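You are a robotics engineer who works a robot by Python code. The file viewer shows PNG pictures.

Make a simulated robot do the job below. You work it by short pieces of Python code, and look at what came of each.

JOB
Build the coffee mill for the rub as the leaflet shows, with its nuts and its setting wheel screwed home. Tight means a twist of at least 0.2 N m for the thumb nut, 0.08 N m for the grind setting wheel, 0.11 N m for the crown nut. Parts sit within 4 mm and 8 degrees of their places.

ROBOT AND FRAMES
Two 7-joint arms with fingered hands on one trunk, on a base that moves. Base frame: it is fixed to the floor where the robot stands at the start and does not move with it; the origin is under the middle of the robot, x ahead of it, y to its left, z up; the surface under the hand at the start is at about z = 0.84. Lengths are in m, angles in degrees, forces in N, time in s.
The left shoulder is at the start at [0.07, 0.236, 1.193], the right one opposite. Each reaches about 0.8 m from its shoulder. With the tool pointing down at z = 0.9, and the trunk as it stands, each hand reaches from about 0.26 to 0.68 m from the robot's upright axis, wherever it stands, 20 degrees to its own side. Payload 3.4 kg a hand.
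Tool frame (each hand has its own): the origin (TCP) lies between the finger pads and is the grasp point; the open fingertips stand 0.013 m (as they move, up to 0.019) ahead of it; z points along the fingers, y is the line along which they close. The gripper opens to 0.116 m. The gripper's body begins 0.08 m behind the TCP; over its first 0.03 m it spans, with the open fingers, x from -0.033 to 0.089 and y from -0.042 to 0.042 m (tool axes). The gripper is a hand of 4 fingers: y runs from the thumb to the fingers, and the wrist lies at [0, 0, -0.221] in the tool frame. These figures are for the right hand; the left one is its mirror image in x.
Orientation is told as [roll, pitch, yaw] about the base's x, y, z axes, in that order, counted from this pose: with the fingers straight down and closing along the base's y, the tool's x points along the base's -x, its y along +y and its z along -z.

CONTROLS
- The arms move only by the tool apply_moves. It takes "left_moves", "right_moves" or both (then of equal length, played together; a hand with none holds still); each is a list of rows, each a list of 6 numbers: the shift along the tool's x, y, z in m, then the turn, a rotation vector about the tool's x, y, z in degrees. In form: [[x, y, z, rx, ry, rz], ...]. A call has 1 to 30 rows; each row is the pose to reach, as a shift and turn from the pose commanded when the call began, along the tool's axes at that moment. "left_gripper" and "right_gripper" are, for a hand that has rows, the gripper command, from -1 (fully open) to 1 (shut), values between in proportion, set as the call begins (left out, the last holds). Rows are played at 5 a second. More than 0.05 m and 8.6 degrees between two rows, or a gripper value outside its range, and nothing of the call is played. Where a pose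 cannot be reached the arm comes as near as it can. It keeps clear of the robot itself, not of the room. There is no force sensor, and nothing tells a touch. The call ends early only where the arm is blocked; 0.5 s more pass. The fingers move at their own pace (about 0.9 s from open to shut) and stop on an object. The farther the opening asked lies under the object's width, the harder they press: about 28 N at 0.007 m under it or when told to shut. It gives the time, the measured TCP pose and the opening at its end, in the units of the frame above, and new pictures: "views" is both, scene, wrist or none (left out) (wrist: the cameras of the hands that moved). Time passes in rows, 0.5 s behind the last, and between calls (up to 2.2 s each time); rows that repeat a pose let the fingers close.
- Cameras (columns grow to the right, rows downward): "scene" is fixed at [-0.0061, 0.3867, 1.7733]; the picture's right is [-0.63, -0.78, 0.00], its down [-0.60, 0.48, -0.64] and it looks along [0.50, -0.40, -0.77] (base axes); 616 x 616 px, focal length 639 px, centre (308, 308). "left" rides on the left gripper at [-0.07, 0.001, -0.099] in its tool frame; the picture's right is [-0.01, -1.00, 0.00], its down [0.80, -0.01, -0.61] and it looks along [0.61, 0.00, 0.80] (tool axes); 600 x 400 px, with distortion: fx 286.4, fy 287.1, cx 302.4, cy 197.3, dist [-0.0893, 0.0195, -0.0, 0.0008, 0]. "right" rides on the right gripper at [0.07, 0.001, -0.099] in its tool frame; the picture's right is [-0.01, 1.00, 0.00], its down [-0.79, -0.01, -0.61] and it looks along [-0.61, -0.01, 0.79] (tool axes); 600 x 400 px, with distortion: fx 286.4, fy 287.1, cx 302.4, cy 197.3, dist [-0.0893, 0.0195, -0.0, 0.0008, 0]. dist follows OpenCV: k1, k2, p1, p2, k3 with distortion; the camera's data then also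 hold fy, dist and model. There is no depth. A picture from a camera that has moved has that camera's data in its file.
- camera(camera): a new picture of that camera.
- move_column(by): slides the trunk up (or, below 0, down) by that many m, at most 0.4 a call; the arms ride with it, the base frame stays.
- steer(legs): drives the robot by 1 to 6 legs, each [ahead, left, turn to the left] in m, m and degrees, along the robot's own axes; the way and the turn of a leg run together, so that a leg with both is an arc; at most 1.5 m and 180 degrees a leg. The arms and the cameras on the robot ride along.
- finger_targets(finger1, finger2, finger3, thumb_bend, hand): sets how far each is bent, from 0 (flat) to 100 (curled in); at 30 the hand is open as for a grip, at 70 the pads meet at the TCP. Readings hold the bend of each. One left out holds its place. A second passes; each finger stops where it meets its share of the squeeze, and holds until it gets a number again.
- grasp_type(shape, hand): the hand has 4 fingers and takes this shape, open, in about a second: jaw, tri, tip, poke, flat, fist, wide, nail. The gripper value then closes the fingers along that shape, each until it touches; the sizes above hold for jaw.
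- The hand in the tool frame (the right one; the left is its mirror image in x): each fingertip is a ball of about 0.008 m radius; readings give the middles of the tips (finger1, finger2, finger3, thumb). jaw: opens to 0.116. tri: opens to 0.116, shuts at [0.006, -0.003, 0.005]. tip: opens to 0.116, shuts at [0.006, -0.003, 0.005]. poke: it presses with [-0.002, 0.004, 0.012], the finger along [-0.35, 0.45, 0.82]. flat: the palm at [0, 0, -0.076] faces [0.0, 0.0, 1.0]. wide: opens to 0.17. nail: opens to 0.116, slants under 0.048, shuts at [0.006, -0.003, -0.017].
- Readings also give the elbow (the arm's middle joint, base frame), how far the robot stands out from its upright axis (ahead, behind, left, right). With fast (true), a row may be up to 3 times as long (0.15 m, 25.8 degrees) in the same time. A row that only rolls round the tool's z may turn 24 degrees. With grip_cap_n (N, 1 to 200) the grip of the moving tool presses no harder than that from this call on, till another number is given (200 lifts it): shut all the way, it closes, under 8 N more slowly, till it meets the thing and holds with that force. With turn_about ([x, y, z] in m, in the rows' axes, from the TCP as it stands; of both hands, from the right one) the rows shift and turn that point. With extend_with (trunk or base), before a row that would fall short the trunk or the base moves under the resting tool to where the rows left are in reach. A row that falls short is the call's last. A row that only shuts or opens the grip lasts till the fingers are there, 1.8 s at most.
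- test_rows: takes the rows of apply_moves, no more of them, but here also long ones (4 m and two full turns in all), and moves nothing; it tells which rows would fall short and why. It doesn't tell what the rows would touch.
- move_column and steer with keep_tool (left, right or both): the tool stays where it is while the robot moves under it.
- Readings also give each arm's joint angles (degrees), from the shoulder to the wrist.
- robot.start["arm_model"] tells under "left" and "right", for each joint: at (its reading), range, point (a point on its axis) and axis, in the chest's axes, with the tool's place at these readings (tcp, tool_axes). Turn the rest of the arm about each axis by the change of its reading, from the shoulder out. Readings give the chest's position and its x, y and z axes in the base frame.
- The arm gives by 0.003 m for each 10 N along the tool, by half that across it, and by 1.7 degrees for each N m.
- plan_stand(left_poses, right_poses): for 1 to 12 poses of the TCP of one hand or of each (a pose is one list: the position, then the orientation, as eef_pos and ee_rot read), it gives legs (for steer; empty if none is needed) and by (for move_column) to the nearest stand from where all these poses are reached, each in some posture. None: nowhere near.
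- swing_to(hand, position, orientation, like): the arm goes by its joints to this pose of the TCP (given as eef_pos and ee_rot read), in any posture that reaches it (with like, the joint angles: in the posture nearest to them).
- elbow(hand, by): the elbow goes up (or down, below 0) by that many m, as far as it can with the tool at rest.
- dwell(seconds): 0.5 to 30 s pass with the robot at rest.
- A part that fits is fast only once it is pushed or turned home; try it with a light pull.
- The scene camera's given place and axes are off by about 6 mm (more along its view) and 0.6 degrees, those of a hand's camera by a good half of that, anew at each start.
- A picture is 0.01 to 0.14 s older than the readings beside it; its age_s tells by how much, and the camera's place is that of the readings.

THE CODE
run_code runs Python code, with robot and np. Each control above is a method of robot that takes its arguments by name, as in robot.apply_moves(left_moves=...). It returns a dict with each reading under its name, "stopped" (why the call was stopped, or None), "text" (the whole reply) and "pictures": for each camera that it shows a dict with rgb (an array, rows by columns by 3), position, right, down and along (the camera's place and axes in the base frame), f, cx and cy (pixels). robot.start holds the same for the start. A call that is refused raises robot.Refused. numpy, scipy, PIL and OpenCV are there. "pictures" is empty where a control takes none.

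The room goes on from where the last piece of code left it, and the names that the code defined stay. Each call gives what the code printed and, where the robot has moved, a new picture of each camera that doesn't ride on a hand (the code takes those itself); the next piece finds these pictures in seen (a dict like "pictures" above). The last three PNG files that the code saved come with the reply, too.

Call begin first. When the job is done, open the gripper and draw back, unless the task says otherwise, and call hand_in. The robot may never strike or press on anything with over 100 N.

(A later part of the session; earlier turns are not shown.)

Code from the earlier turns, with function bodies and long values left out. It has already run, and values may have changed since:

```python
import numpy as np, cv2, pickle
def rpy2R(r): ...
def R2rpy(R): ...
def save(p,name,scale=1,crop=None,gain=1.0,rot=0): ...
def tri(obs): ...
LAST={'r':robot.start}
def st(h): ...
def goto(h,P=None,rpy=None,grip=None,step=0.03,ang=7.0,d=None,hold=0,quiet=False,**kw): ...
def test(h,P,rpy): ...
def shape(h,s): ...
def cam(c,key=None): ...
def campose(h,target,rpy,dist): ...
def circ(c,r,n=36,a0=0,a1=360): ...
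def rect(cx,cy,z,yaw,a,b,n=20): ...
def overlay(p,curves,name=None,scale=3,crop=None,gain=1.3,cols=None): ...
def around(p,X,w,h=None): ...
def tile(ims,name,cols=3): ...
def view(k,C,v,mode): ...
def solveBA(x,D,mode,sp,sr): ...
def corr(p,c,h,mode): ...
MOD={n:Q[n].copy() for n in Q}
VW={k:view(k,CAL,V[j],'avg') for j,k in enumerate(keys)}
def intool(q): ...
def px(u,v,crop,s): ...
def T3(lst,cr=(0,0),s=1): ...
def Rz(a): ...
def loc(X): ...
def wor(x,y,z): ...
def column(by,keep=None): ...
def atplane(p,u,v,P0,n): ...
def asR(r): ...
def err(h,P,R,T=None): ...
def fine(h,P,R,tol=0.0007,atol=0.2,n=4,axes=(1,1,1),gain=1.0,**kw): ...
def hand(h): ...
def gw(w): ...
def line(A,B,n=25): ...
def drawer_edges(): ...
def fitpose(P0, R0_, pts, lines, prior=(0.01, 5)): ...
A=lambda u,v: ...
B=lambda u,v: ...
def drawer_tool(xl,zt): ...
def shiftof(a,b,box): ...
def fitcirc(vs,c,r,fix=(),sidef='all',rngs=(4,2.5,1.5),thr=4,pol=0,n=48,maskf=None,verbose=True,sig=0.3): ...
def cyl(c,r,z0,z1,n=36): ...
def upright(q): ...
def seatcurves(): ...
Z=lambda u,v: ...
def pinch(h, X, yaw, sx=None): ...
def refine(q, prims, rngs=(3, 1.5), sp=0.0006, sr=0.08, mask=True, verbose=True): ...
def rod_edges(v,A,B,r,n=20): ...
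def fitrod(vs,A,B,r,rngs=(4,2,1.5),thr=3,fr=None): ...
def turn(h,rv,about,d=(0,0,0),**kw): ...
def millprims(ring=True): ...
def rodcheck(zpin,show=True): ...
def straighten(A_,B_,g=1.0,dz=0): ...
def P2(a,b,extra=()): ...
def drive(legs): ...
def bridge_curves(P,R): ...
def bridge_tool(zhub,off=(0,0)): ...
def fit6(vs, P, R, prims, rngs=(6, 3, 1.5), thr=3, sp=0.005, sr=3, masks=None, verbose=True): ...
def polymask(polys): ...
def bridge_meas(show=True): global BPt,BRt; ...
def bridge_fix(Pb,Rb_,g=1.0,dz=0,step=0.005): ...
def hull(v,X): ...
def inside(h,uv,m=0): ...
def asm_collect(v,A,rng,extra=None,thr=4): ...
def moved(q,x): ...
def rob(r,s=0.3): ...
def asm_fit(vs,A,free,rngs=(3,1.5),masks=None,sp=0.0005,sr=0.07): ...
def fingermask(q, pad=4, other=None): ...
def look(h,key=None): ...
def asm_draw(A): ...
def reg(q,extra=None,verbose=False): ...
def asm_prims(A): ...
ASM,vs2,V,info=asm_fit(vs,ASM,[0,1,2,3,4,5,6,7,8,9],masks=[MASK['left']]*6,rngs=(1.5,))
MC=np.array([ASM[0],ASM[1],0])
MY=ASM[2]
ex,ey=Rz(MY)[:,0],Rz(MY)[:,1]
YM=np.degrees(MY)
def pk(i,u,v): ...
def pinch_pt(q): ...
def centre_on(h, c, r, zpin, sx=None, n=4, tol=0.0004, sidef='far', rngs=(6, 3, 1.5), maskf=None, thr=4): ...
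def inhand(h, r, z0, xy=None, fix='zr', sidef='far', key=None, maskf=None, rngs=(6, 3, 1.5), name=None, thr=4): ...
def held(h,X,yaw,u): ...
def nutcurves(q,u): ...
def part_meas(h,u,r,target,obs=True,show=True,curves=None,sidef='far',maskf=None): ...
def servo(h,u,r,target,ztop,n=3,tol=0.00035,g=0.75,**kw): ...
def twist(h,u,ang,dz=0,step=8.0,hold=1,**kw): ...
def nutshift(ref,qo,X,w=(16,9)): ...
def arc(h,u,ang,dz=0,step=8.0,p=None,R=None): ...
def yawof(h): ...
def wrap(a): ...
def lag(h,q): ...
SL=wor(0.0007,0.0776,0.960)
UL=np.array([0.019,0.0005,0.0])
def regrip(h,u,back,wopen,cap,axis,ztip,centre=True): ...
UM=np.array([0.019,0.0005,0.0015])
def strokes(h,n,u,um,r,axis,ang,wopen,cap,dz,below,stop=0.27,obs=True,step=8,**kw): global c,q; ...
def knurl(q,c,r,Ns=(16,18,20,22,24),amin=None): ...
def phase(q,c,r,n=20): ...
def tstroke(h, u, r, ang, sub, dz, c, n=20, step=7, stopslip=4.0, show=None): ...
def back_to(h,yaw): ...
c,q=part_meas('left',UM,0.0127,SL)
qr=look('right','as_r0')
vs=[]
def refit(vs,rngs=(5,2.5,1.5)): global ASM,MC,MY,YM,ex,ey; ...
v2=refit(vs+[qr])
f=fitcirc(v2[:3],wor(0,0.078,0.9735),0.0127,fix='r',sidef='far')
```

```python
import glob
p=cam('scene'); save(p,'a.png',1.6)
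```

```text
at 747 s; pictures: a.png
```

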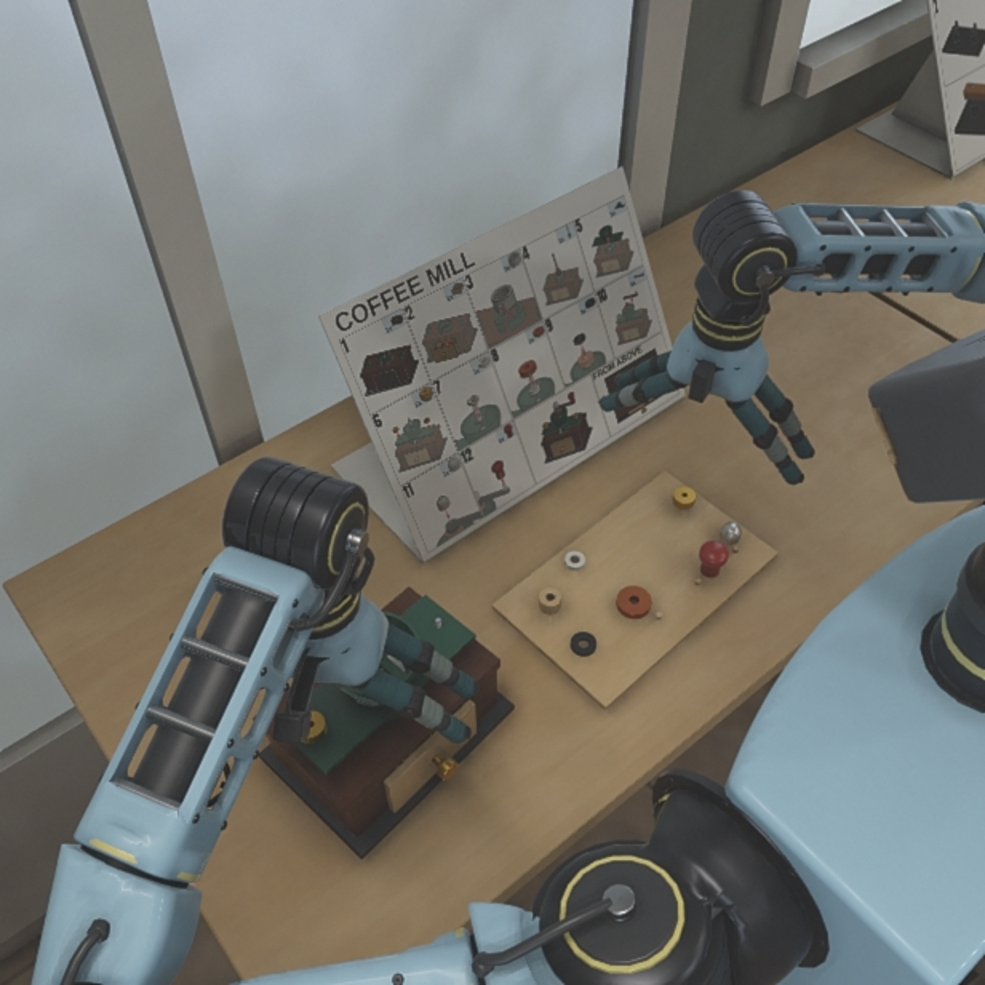

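```python
for k in ['ts','rgp','pm','pk']:
    print(k,VW[k]['h'],np.round(VW[k]['tips']*1000,1).tolist(), np.round(VW[k]['T'][0],4), np.round(R2rpy(VW[k]['T'][1]),1))
st('left'); st('right'); hand('left'); hand('right')
print(LAST['r']['chest position']); print(ASM, MOD.keys()); print(list(VW.keys()))
print(LAST['r']['text'])
```

```text
ts left [[-19.6, 18.6, 3.7], [18.7, 2.8, 3.9], [18.6, -6.1, 4.3], [-20.1, -15.9, 3.4]] [0.426  0.2666 0.9727] [ -0.    0.3 -99.3]
rgp left [[-19.6, 26.1, 3.8], [18.7, 26.2, 5.4], [18.6, -25.8, 4.5], [-18.7, -26.3, 4.9]] [0.4118 0.2633 0.9721] [  0.2   0.  -57.8]
pm left [[-19.4, 26.3, 5.4], [19.1, 26.1, 4.5], [19.1, -26.2, 4.1], [-19.1, -25.9, 5.0]] [0.4251 0.2662 0.9714] [ -0.1   0.3 -99.8]
pk left [[-19.0, 28.1, 5.2], [18.8, 27.9, 4.5], [18.7, -28.2, 5.1], [-18.7, -28.3, 6.0]] [ 0.3167 -0.0446  0.864 ] [ 0.4 -0.2  0.2]
left t 747.3 pos [0.3682 0.2384 1.0766] rot [-0.2, -0.1, 132.6] dp_mm [-1.1 -2.1  1.6] drot [ 0.2 -0.1 -0.1] w 0.1697 q [73.6, 65.4, -56.9, 128.1, -84.5, 108.5, 104.3]
right t 747.3 pos [ 0.3963 -0.1996  1.0512] rot [0.1, -0.1, 110.1] dp_mm [-3.7  0.4  1.2] drot [0.1 0.1 0.1] w 0.1691 q [84.6, 58.4, -74.5, 121.8, -86.6, 100.5, 43.3]
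  left w 0.1697 bend [0.0, 0.0, 0.0, 0.0] tips mm [[-19.2, 92.9, -13.5], [18.8, 93.8, -12.8], [19.4, -94.6, -14.1], [-18.6, -93.1, -14.1]]
  right w 0.1691 bend [0.0, 0.0, 0.0, 0.0] tips mm [[19.5, 91.7, -11.7], [-19.2, 94.7, -13.9], [-19.2, -94.4, -12.8], [18.3, -93.6, -14.1]]
[0.0016, -0.0, 1.2236]
[ 0.4322  0.1711  0.1314 -0.0002  0.9556  0.0338  0.0935  1.0017  0.0418  0.0387  0.951 ] dict_keys(['mill', 'bush', 'seat', 'bw', 'ww', 'ow', 'n1', 'n2', 'bridge', 'hub', 'table'])
['m1', 'h1', 'h2', 'cl0', 'cl1', 'cl2', 'cl3', 'cl4', 'cl5', 'cl6', 'cl7', 't1', 'cr0', 'cr1', 'cr2', 'cr3', 'cr4', 'cr5', 'cr6', 'cr7', 'dr0', 'dr1', 'dr2', 'd1', 'dr3', 'dr4', 'low0', 'low1', 'low2', 'hp0', 'hp1', 'hp2', 'dg0', 'dg1', 'dg2', 'dg3', 'dg4', 'dg4l', 'dg5l', 'dg5', 'dg6l', 'dg6', 'dg7l', 'dg7', 'dg8l', 'dg8', 'rg0', 'rg1', 'rg2', 'rg3', 'rg4', 'rg5', 'rg5l', 'rg6', 'rg7', 'rg7l', 'rg8', 'rg8l', 'rg9', 'rg9l', 'sh0', 'sh1', 'sh2', 'sh3', 'sh4', 'sh4r', 'sh5', 'sh5r', 'sh6', 'sh6r', 'sh7', 'sh7r', 'shl', 'shr', 'sh8', 'sh8r', 'hb0', 'hb1', 'hb2', 'hb3', 'hb4', 'hb5', 'hb6', 'hb6r', 'hbl', 'hbr', 'hb8', 'hb8r', 'as0', 'as1', 'as2', 'as3', 'as4', 'pk', 'n1a', 'n1b', 'n1c', 'n1cr', 'pm', 'pmo', 'rgp', 'ts', 'as_r0']
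t: 747.3
left_eef_pos: [0.3682, 0.2384, 1.0766]
left_ee_rot: [-0.2, -0.1, 132.6]
left_grip_width: 0.1697
left_shape: wide
left_bend: [0.0, 0.0, 0.0, 0.0]
left_fingertips: [[-0.0192, 0.0929, -0.0135], [0.0188, 0.0938, -0.0128], [0.0194, -0.0946, -0.0141], [-0.0186, -0.0931, -0.0141]]
left_joint angles: [73.6, 65.4, -56.9, 128.1, -84.5, 108.5, 104.3]
left_elbow: [0.2011, 0.4746, 1.2026]
right_eef_pos: [0.3963, -0.1996, 1.0512]
right_ee_rot: [0.1, -0.1, 110.1]
right_grip_width: 0.1691
right_shape: wide
right_bend: [0.0, 0.0, 0.0, 0.0]
right_fingertips: [[0.0195, 0.0917, -0.0117], [-0.0192, 0.0947, -0.0139], [-0.0192, -0.0944, -0.0128], [0.0183, -0.0936, -0.0141]]
right_joint angles: [84.6, 58.4, -74.5, 121.8, -86.6, 100.5, 43.3]
right_elbow: [0.2352, -0.4555, 1.2159]
left joints allow a turn about the tool's z of: [270.0, -70.0]
trunk travel left (down, up): [-0.731, 0.209]
robot x, y, heading: [-0.0033, -0.0024, 0.1]
stands out: [0.507, 0.263, 0.546, 0.522]
chest position: [0.0016, -0.0, 1.2236]
chest axes: [[1.0, 0.0, -0.0025], [0.0, 1.0, -0.0001], [0.0025, 0.0001, 1.0]]
at 747 s; pictures: none, as the robot has not moved
```

```python
for k in ['pmo','n1cr']:
    print(k,VW[k]['h'],np.round(loc(VW[k]['T'][0]),4), np.round(R2rpy(VW[k]['T'][1]),1), loc(VW[k]['position']))
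print({k:MOD[k] for k in ['bw','ww','ow','n1','n2','hub']})
shape('right','jaw')
P,R=pinch('right',[0.4496,-0.2649,0.95],270)
test('right',P,rpy2R([0,0,190]))
goto('right',[0.44,-0.25,1.02],[0,0,190],ang=8)
goto('right',P,R,ang=8,hold=1)
q=look('right','n2a'); 
f=fitcirc([q],[0.4496,-0.2649,0.8654],0.0127,fix='zr',sidef='far',rngs=(6,3,1.5))
overlay(q,[circ(f[:3],f[3])[0]],'a.png',2,gain=1.6)
```

```text
pmo right [-0.1038 -0.0021  1.0235] [  0.1 -25.   45.2] [-0.186  -0.0641  1.0815]
n1cr right [-0.1033 -0.0028  1.0232] [  0.1 -25.   45.2] [-0.1854 -0.0649  1.0813]
{'bw': array([ 0.3828, -0.0453,  0.8533,  0.0138]), 'ww': array([ 0.4689, -0.1115,  0.8537,  0.0113]), 'ow': array([ 0.3858, -0.1219,  0.8574,  0.0187]), 'n1': array([ 0.3363, -0.0445,  0.8656,  0.0127]), 'n2': array([ 0.4496, -0.2649,  0.8654,  0.0129]), 'hub': array([0.6038, 0.1137, 0.8469, 0.012 ])}
every row is in reach
right fingertips at the last pose, as now bent (base frame): [[0.477, -0.347, 0.952], [0.44, -0.354, 0.951], [0.416, -0.222, 0.952], [0.453, -0.217, 0.951]]
right t 751.6 pos [ 0.4379 -0.2517  1.0202] rot [-0.1, 0.1, -169.7] dp_mm [-2.1 -1.7  0.2] drot [ 0.1 -0.1  0.3] w 0.1158 q [79.6, 62.0, -74.5, 113.1, -92.2, 97.4, -49.9]
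right t 754.2 pos [ 0.4468 -0.2851  0.9561] rot [0.0, 0.0, -89.6] dp_mm [-2.8 -1.2  1.6] drot [0.  0.  0.4] w 0.1155 q [76.1, 65.3, -81.7, 109.0, -96.9, 87.7, -136.7]
  circ [ 0.4491 -0.265   0.8654  0.0127] n 24 med 0.22
at 754 s; pictures: scene, a.png
```

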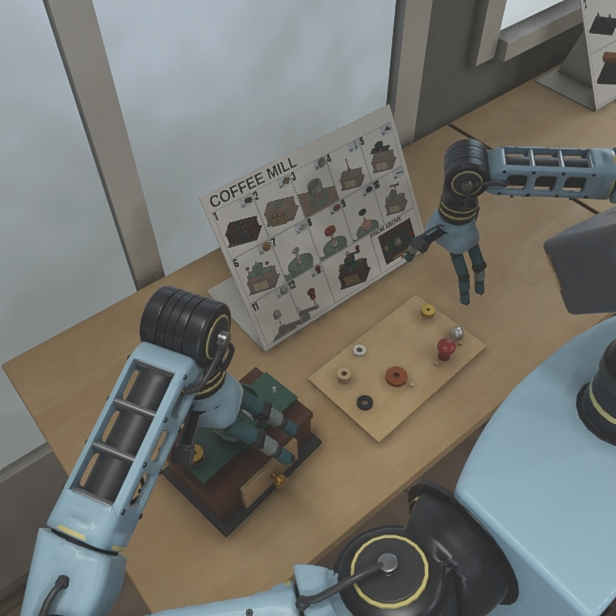

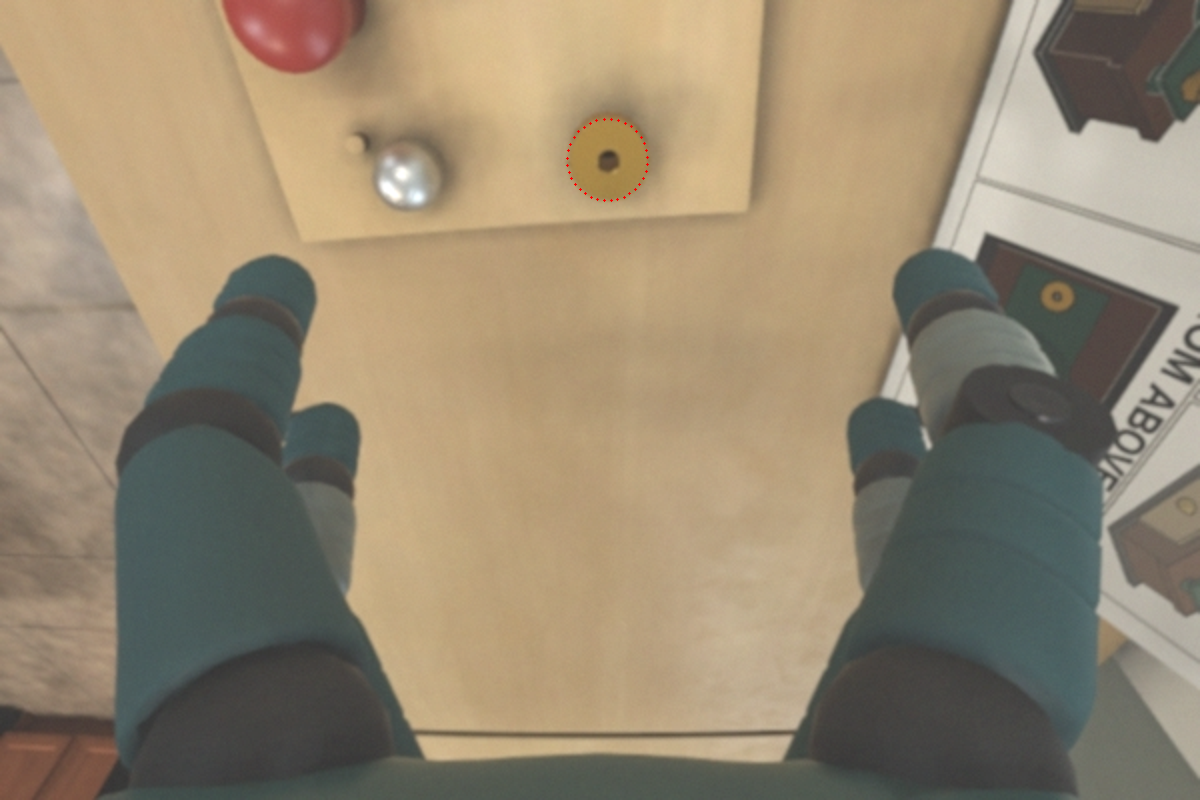

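```python
OBS_R=(wor(0.105,0.004,1.025),[0,25,45.2])
test('left',*OBS_R)
goto('left',[0.52,0.22,1.085],[0,0,60],ang=8)
goto('left',*OBS_R,hold=1)
qo=reg(look('left','st_l0'),verbose=True)
SR=wor(0,-0.0775,0.960)
overlay(qo,[asm_draw(ASM),circ(SR,0.003,16)[0]],'a.png',2,gain=1.4)
overlay(qo,[circ(SR,0.003,12)[0]],'b.png',12,crop=around(qo,SR,40,30),gain=1.6)
```

```text
every row is in reach
left fingertips at the last pose, as now bent (base frame): [[0.485, 0.268, 1.031], [0.46, 0.244, 1.047], [0.594, 0.111, 1.048], [0.618, 0.136, 1.032]]
left t 756.7 pos [0.5203 0.2171 1.0887] rot [0.2, 0.0, 60.0] dp_mm [ 0.3 -2.9  3.7] drot [0.1 0.2 0. ] w 0.1697 q [82.1, 40.8, -63.5, 87.7, -97.4, 111.0, 14.1]
left t 758.4 pos [0.5334 0.1857 1.0264] rot [-0.2, 24.8, 45.4] dp_mm [-2.4 -3.2  1.4] drot [ 0.  -0.3  0.3] w 0.1697 q [80.7, 32.3, -70.2, 60.6, -79.9, 105.6, -13.5]
  reg left [-0.16  0.33  0.49] [ 0.06  0.02 -0.01] (139, np.float64(0.08))
at 758 s; pictures: scene, a.png, b.png
```

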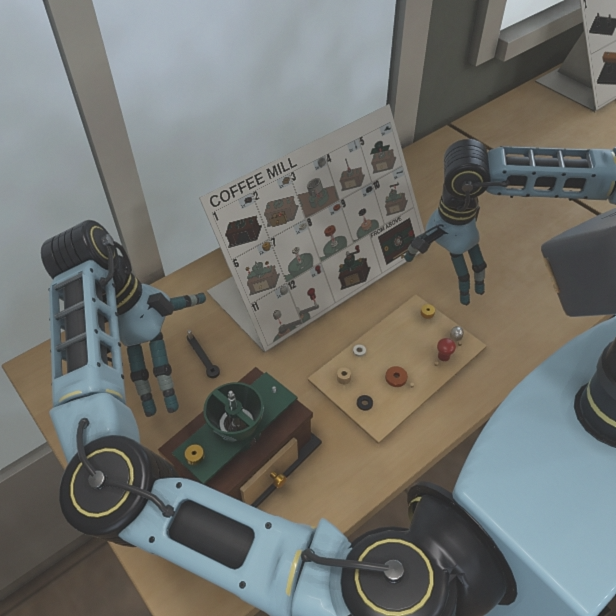

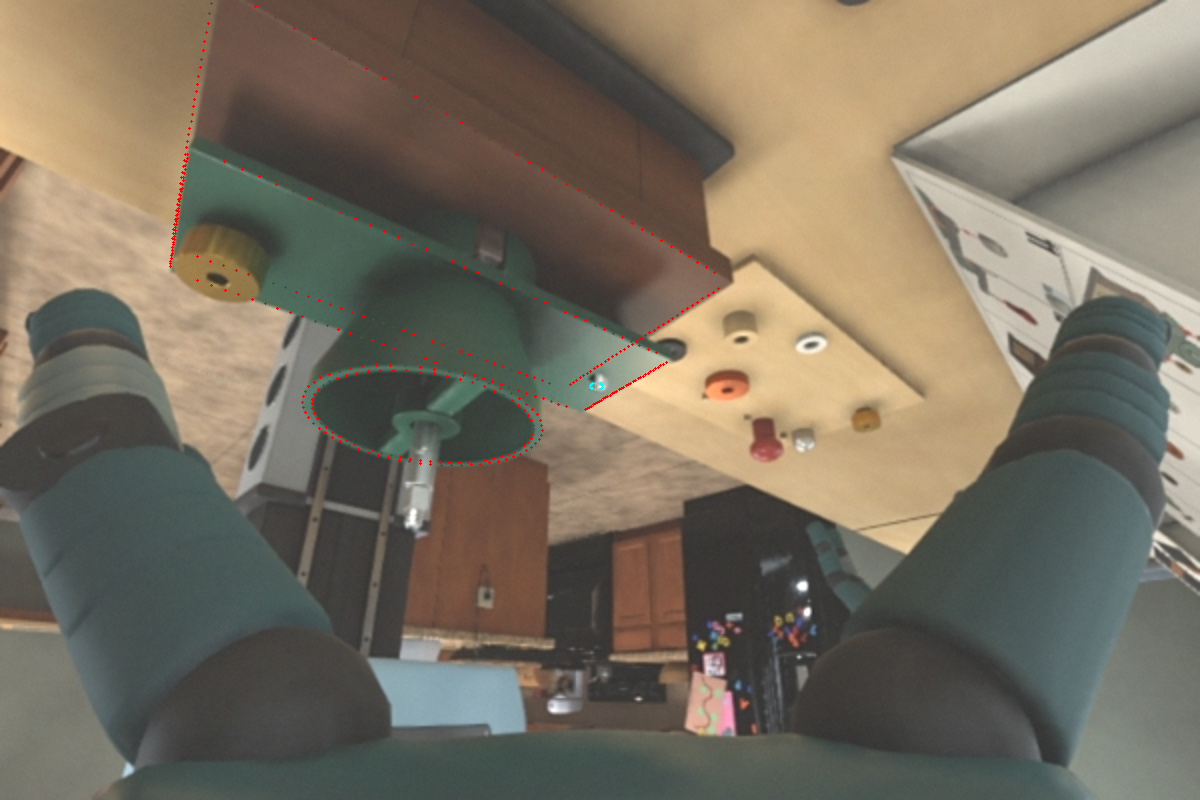

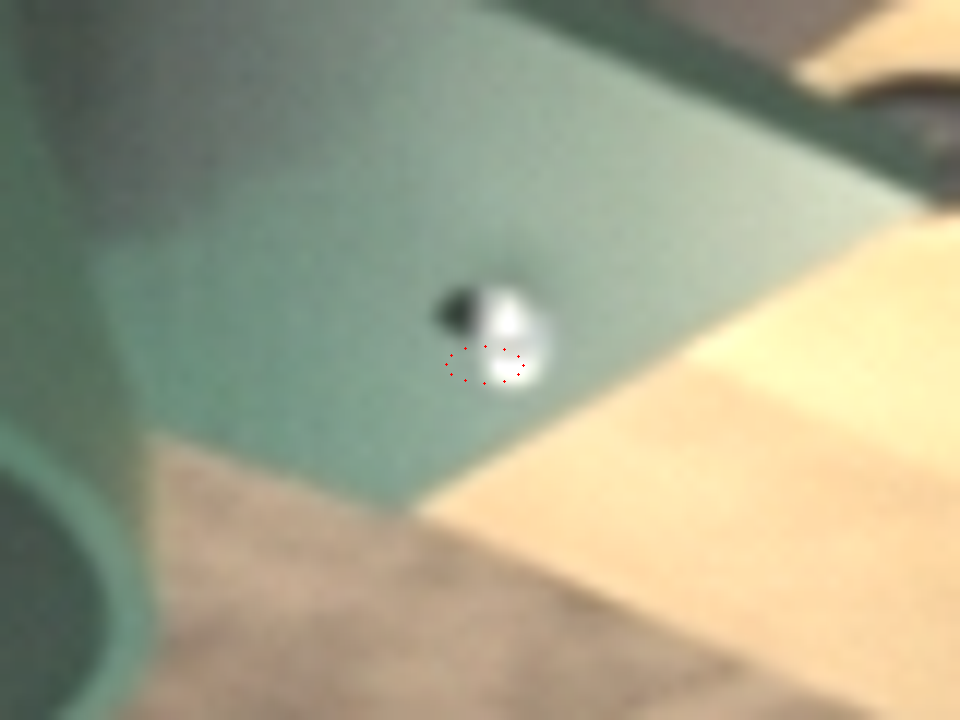

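```python
goto('right',d=[0,0.02,0.06],grip=gw(0.05),quiet=True)
vs=[qo]
for i,yw in enumerate([YM+270,YM+235,YM+305]):
    P,R=pinch('right',wor(0,-0.0785,0.995),yw)
    if i==0: goto('right',P+[0,0,0.02],R,quiet=True)
    goto('right',P,R,hold=1)
    vs.append(look('right','st_r%d'%i))
v2=refit(vs)
SR=wor(0,-0.0775,0.960)
tile([overlay(v,[circ(SR,0.003,12)[0],circ(SR-[0,0,0.0045],0.004,12)[0]],None,10,crop=around(v,SR,30,24),gain=1.7) for v in v2],'a.png',2)
overlay(v2[1],[asm_draw(ASM)],'b.png',2,gain=1.7)
```

```text
right t 764.3 pos [0.4431 0.0745 1.0024] rot [0.1, 0.1, -82.4] dp_mm [-1.9  0.   2.9] drot [ 0.1 -0.1  0.1] w 0.0499 q [85.9, 1.8, -84.3, 79.1, -95.3, 94.4, -110.7]
right t 765.8 pos [0.4304 0.0754 1.0023] rot [0.0, -0.2, -117.5] dp_mm [-3.3 -1.1  2.8] drot [-0.2  0.1 -0. ] w 0.0499 q [85.3, 2.0, -83.9, 81.7, -95.6, 95.2, -73.3]
right t 768.2 pos [0.4532 0.0785 1.0014] rot [0.1, 0.2, -47.4] dp_mm [-2.1 -0.8  1.9] drot [0.2 0.1 0.1] w 0.0499 q [87.1, 0.3, -85.7, 75.3, -94.0, 93.1, -147.8]
mill [0.4328 0.1709] 7.754660318136921 moved mm [ 0.6 -0.2] deg 0.23 (331, np.float64(0.08))
at 768 s; pictures: scene, a.png, b.png
```

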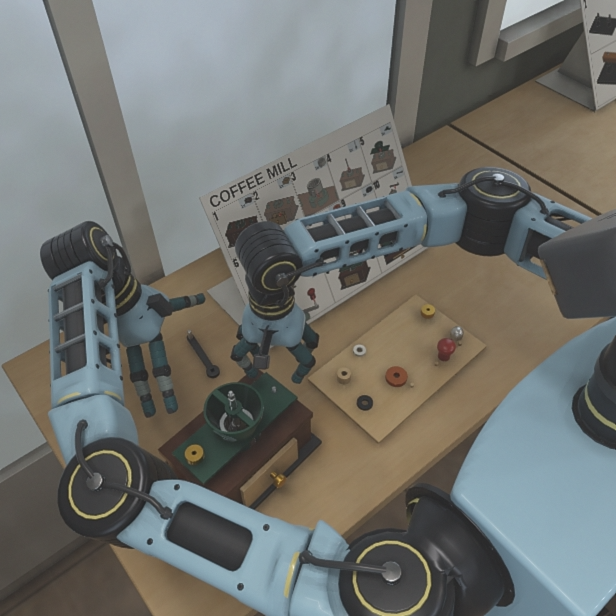

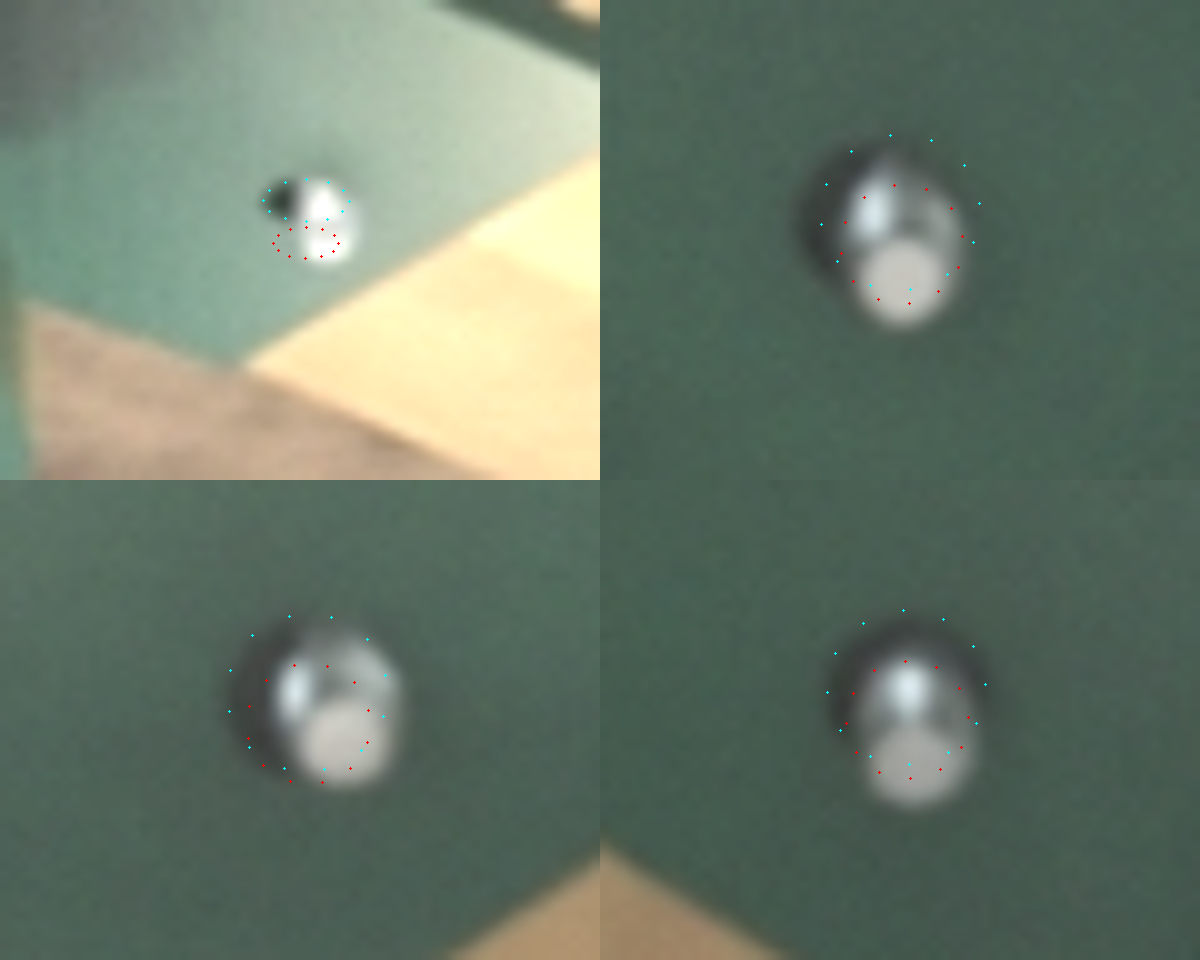

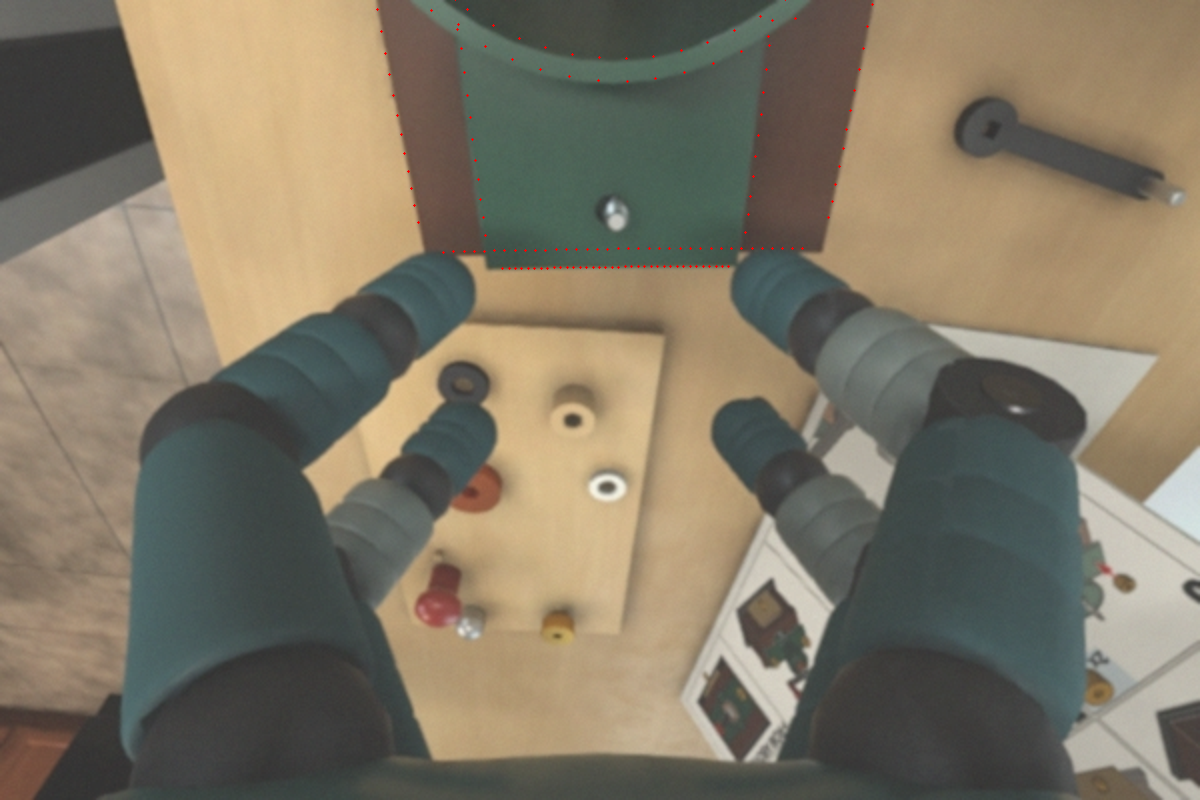

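```python
obs=[]
for v,(u_,v_) in zip(v2,[(325,245),(302,282),(343,263),(314,285)]):
    obs.append((v,*px(u_,v_,around(v,SR,30,24),10)))
X,r_=tri(obs); print(loc(X),r_)
X2,r_=tri(obs[1:]); print(loc(X2),r_)
f=fitcirc(v2[1:],X,0.0022,rngs=(1.5,1.0)); print(loc(f[:3]))
f=fitcirc(v2[1:],[X[0],X[1],0.960],0.0022,fix='z',rngs=(1.5,1.0)); print(loc(f[:3]))
tile([overlay(v,[circ(f[:3],f[3],12)[0],circ(np.r_[f[:2],0.9555],0.003,12)[0]],None,10,crop=around(v,SR,30,24),gain=1.7) for v in v2],'a.png',2)
```

```text
[ 0.0008 -0.0792  0.9602] [[0.0, 0.2], [1.6, -0.3], [-0.1, 0.1], [-1.2, -0.8]]
[ 0.0007 -0.0787  0.9618] [[1.6, -0.1], [-0.7, 0.5], [-0.7, -0.4]]
  circ [0.4446 0.093  0.9615 0.002 ] n 107 med 0.18
[ 0.0011 -0.0788  0.9615]
  circ [0.4444 0.0925 0.96   0.002 ] n 104 med 0.28
[ 0.0009 -0.0793  0.96  ]
at 768 s; pictures: a.png
```

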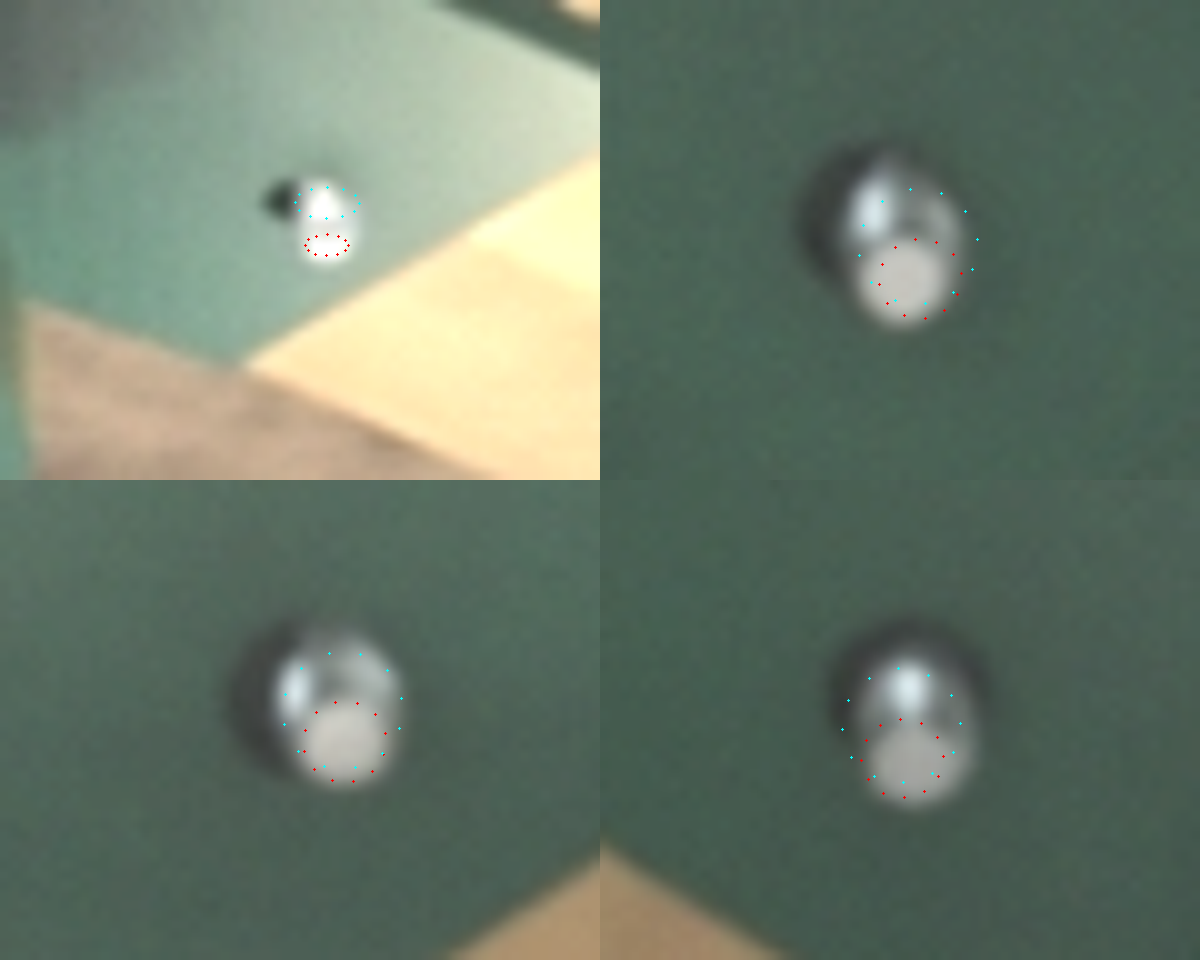

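```python
def asm_prims(A):
    cx,cy,yw,dz,zp,hw,hl,zr,rr,ri,zb,bx,by,byw=A; e=np.array([np.cos(yw),np.sin(yw)]); e2=np.array([-e[1],e[0]]); b=np.array([cx,cy])+(0.0029+bx)*e+by*e2
    return [('mill',*rect(b[0],b[1],0.9286+dz,yw+byw,0.0628,0.0998,n=36),'far'),
            ('plate',*rect(cx,cy,zp+dz,yw,hw,hl,n=36),'far'),('plate',*rect(cx,cy,zb+dz,yw,hw,hl,n=36),'near'),
            ('rim',*circ([cx,cy,zr+dz],rr,60),'far'),('rim',circ([cx,cy,zr+dz],ri,60)[0],-circ([0,0,0],1,60)[1],'far')]
ASM=np.r_[ASM[:11],0,0,0]
def refit(vs,rngs=(5,2.5,1.5),free=(0,1,2)):
    global ASM,MC,MY,ex,ey,YM
    old=ASM.copy(); ASM,v2,V,info=asm_fit(vs,ASM,list(free),masks=[fingermask(v) for v in vs],rngs=rngs)
    MC=np.array([ASM[0],ASM[1],0]); MY=ASM[2]; ex,ey=Rz(MY)[:,0],Rz(MY)[:,1]; YM=np.degrees(MY)
    print('mill',ASM[:2],YM,'moved mm',np.round((ASM[:2]-old[:2])*1000,1),'deg',round(np.degrees(ASM[2]-old[2]),2),'body',np.round(ASM[11:13]*1000,2),round(np.degrees(ASM[13]),2),info); print(np.round(np.c_[V[:,:3]*1000,np.degrees(V[:,3:])],2)); return v2
vs=[VW[k] for k in ['st_l0','st_r0','st_r1','st_r2','as_r0']]
v2=refit(vs,free=(0,1,2,11,12,13))
f=fitcirc(v2[1:4],[X[0],X[1],0.960],0.0022,rngs=(2,1.0)); print(loc(f[:3]))
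f=fitcirc(v2[1:4],[X[0],X[1],0.960],0.0022,fix='z',rngs=(2,1.0)); print(loc(f[:3]))
tile([overlay(v,[circ(f[:3],f[3],12)[0],circ(np.r_[f[:2],0.9555],0.003,12)[0]],None,10,crop=around(v,SR,30,24),gain=1.7) for v in v2[:4]],'a.png',2)
overlay(v2[1],[asm_draw(ASM)],'b.png',3,crop=(140,0,460,170),gain=1.7)
```

```text
mill [0.4325 0.1709] 7.7733013204330295 moved mm [-0.3 -0.1] deg 0.02 body [ 1.48 -1.27] -0.17 (550, np.float64(0.13))
[[-0.12  0.12  0.43  0.08  0.05  0.05]
 [ 0.04 -0.62 -0.02 -0.06  0.   -0.01]
 [ 0.27  0.59 -0.39 -0.07 -0.02 -0.03]
 [-0.76  0.26 -0.09 -0.04  0.01 -0.03]
 [ 0.57 -0.34 -0.39  0.01 -0.07  0.01]]
  circ [0.4443 0.0928 0.9611 0.002 ] n 136 med 0.14
[ 0.0011 -0.0789  0.9611]
  circ [0.4444 0.0924 0.96   0.002 ] n 134 med 0.18
[ 0.0012 -0.0793  0.96  ]
at 768 s; pictures: a.png, b.png
```

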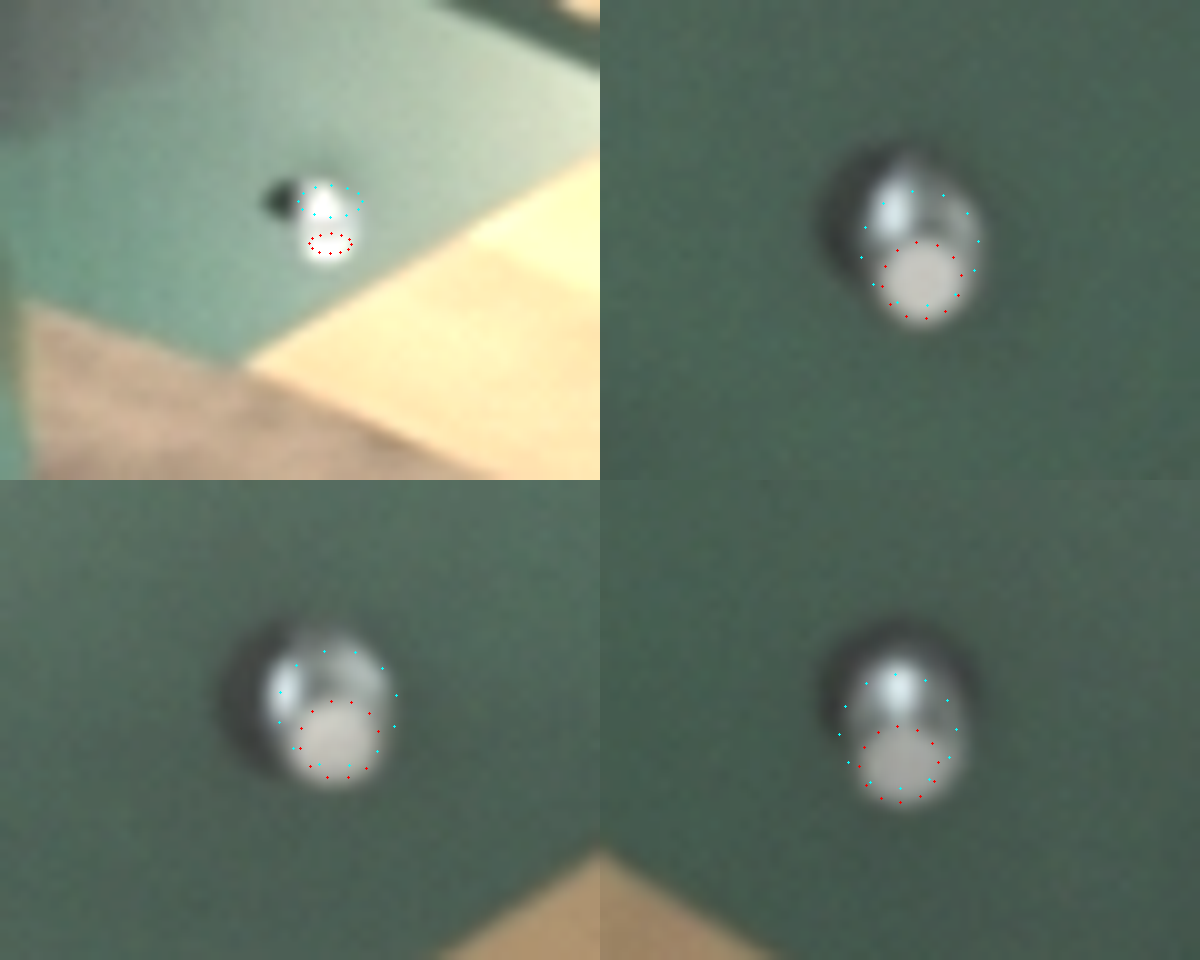

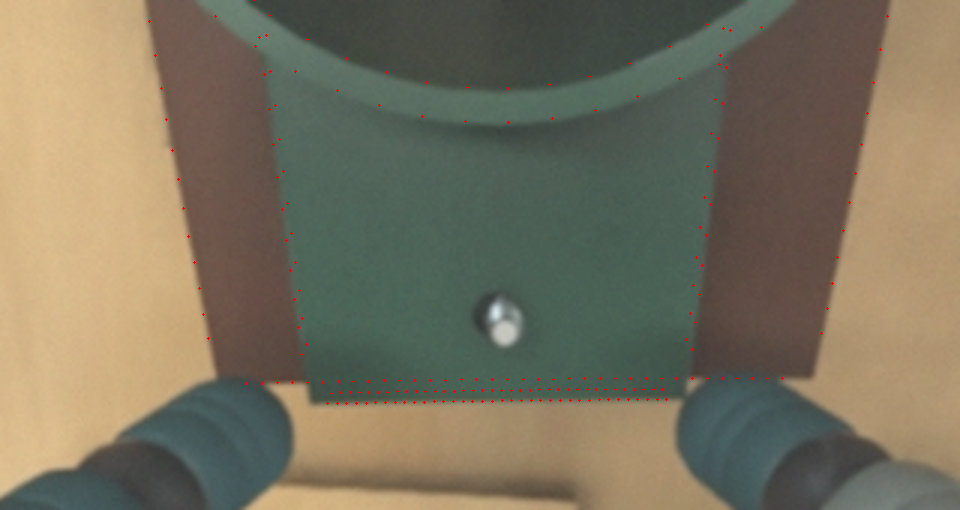

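```python
SR=wor(0.0012,-0.0791,0.9603)
goto('right',d=[0,-0.02,0.025],quiet=True)
P,R=pinch('right',[0.4491,-0.265,0.93],270)
goto('right',[P[0],P[1],1.0],R,quiet=True,grip=gw(0.04))
goto('right',P-[0,0,0.04],R,hold=1)
q,f=centre_on('right',[0.4491,-0.265,0.8654],0.0127,0.885,n=2)
goto('right',d=[0,0,-0.025],step=0.008,hold=1,quiet=True)
q,f=centre_on('right',f[:3],0.0127,0.860)
st('right')
```

```text
right t 774.2 pos [ 0.4449 -0.2855  0.8975] rot [-0.1, -0.1, -89.7] dp_mm [-4.2 -1.5  3. ] drot [-0.1  0.1  0.3] w 0.0398 q [71.4, 64.1, -85.6, 106.8, -101.5, 80.6, -136.8]
  centre err mm [ 4.3  0.8 -7.8] circle off [ 0.2 -1. ]
too far
  centre err mm [ 3.2  1.1 -6.1] circle off [ 0.3 -0.5]
  centre err mm [ 0.8 -0.2 -2.4] circle off [ 0.4 -0.5]
  centre err mm [-0.   0.5 -0.6] circle off [0.9 0.2]
  centre err mm [-0.3  0.1  0. ] circle off [ 0.6 -0.3]
right t 777.1 pos [ 0.4503 -0.285   0.8644] rot [-0.1, -0.1, -89.7] dp_mm [-1.7 -2.   0.4] drot [-0.1  0.1  0.3] w 0.0398 q [68.4, 61.7, -87.1, 103.2, -103.9, 76.9, -137.3]
at 777 s; pictures: scene, a.png
```

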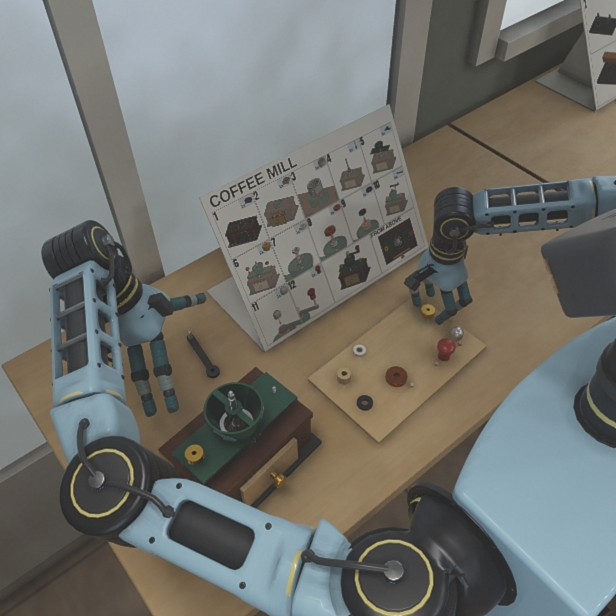

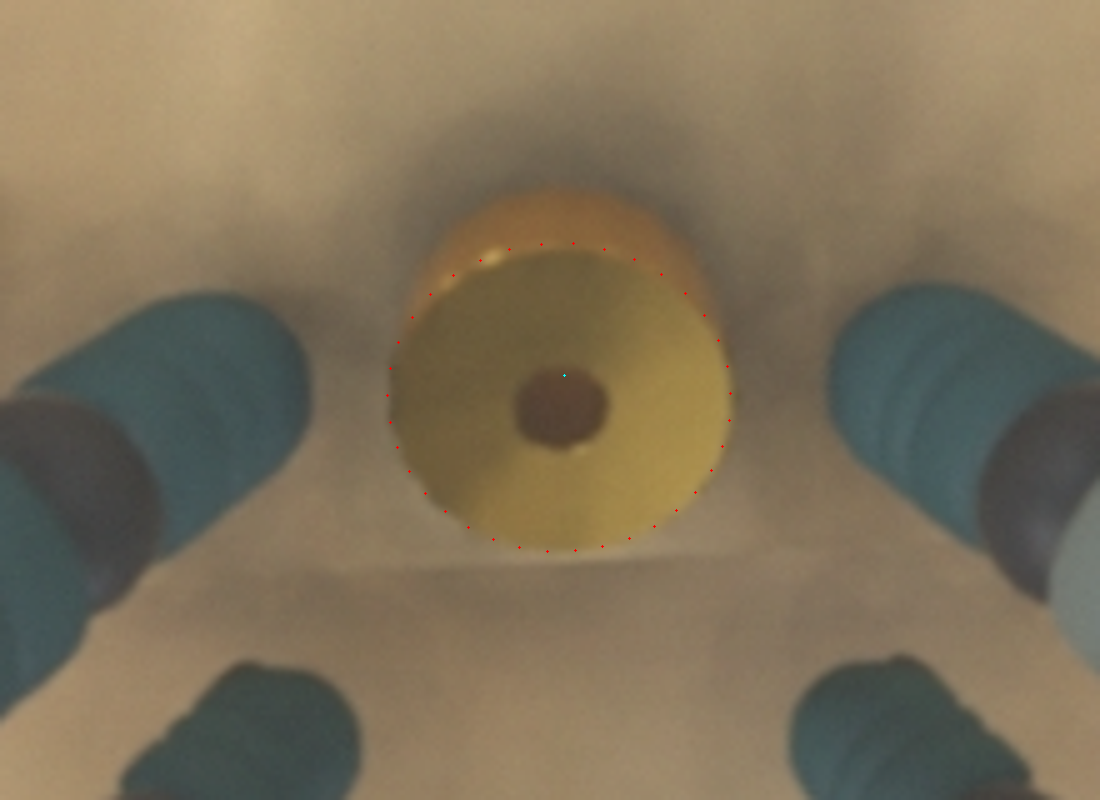

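```python
goto('right',grip=1,hold=12,grip_cap_n=16,quiet=True); hand('right')
q,f0=inhand('right',0.0127,0.001)
goto('right',d=[0,0,0.024],step=0.006,hold=1,quiet=True); hand('right')
q,f=inhand('right',0.0127,0.001,name='a.png')
q,f2=inhand('right',0.0127,0.001,fix='r',sidef='all')
```

```text
right w 0.0139 bend [63.0, 71.0, 71.0, 63.0] tips mm [[19.0, 17.4, 5.0], [-18.9, 5.7, 4.1], [-19.3, -5.0, 4.0], [18.8, -16.4, 4.1]]
  circ [-0.0183  0.0008  0.001   0.0127] n 11 med 0.18
  right w 0.0139 bend [63.0, 71.0, 71.0, 63.0] tips mm [[19.0, 17.4, 5.0], [-18.9, 5.7, 4.1], [-19.3, -5.0, 4.0], [18.8, -16.4, 4.1]]
  circ [-0.0184  0.0008  0.001   0.0127] n 25 med 0.13
  circ [-0.0182  0.0008  0.0007  0.0127] n 41 med 0.15
at 782 s; pictures: scene, a.png
```

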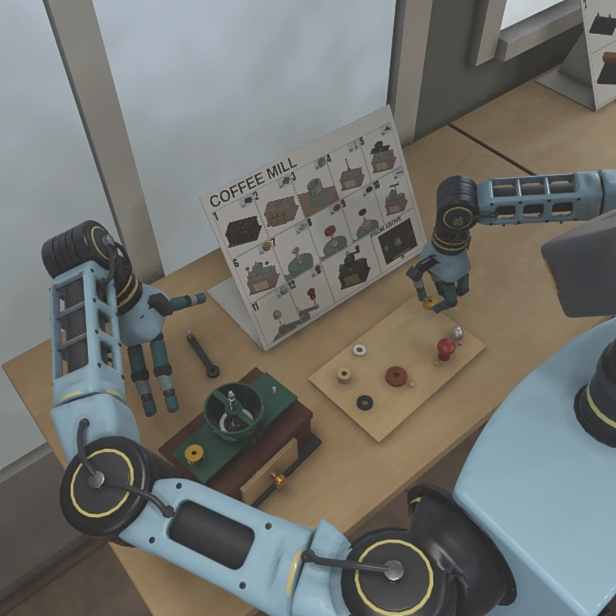

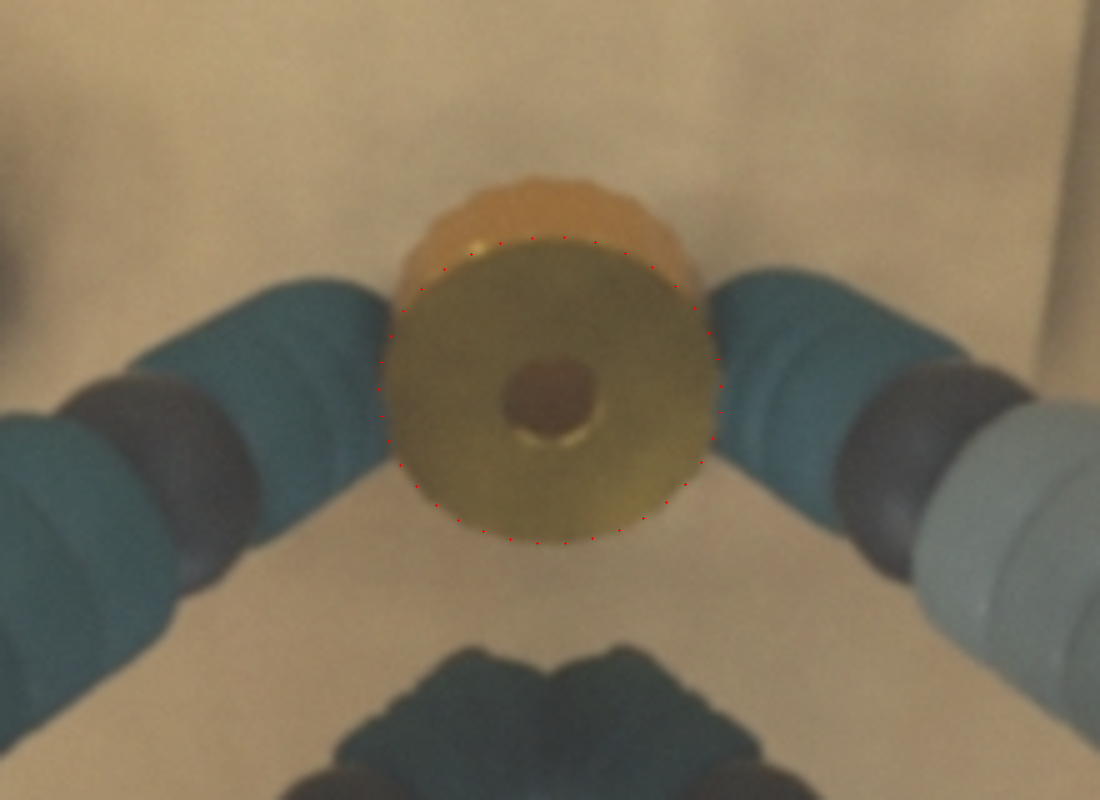

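```python
u=np.array([-0.0184,0.0008,0.001]); h='right'; rN=0.0127
goto(h,d=[0,0,0.12],quiet=True)
P,R=held(h,np.r_[SR[:2],1.003],YM+270+20,u)
goto(h,P+[0,-0.04,0.005],R,quiet=True)
goto(h,P+[0.002,0.001,-0.012],R,step=0.015,hold=1)
c,q=servo(h,u,rN,SR,0.984,n=4)
```

```text
right t 787.5 pos [0.4504 0.0768 0.9897] rot [0.1, -0.3, -62.4] dp_mm [-3.8 -0.2 -0.3] drot [-0.2 -0.2 -0.2] w 0.0144 q [84.1, 0.5, -85.3, 76.0, -97.1, 93.1, -132.5]
hand: [-1.7  1.7 30.1] slip [ 0.1 -0.4  0. ] both: [-1.3  0.6 28.4] | tool z 0.9895 cmd 0.99 yaw [  0.08  -0.19 -62.42] cmd -62.23
hand: [-0.1  0.5 26.2] slip [ 0.1 -0.4  0. ] both: [ 0.4 -0.7 24.3] | tool z 0.9855 cmd 0.9853 yaw [  0.14  -0.01 -62.32] cmd -62.23
hand: [-0.1  0.5 26.2] slip [ 0.1 -0.4  0. ] both: [ 0.3 -0.5 24.6] | tool z 0.9855 cmd 0.9848 yaw [  0.16   0.   -62.32] cmd -62.23
hand: [-0.8  0.8 25.5] slip [ 0.1 -0.5  0. ] both: [-0.6  0.1 24.5] | tool z 0.9848 cmd 0.9842 yaw [  0.13   0.01 -62.28] cmd -62.23
hand: [-0.1  1.  24.6] slip [ 0.1 -0.4  0. ] both: [ 0.3 -0.2 22.7] | tool z 0.9839 cmd 0.9836 yaw [  0.12  -0.02 -62.32] cmd -62.23
at 790 s; pictures: scene, a.png
```

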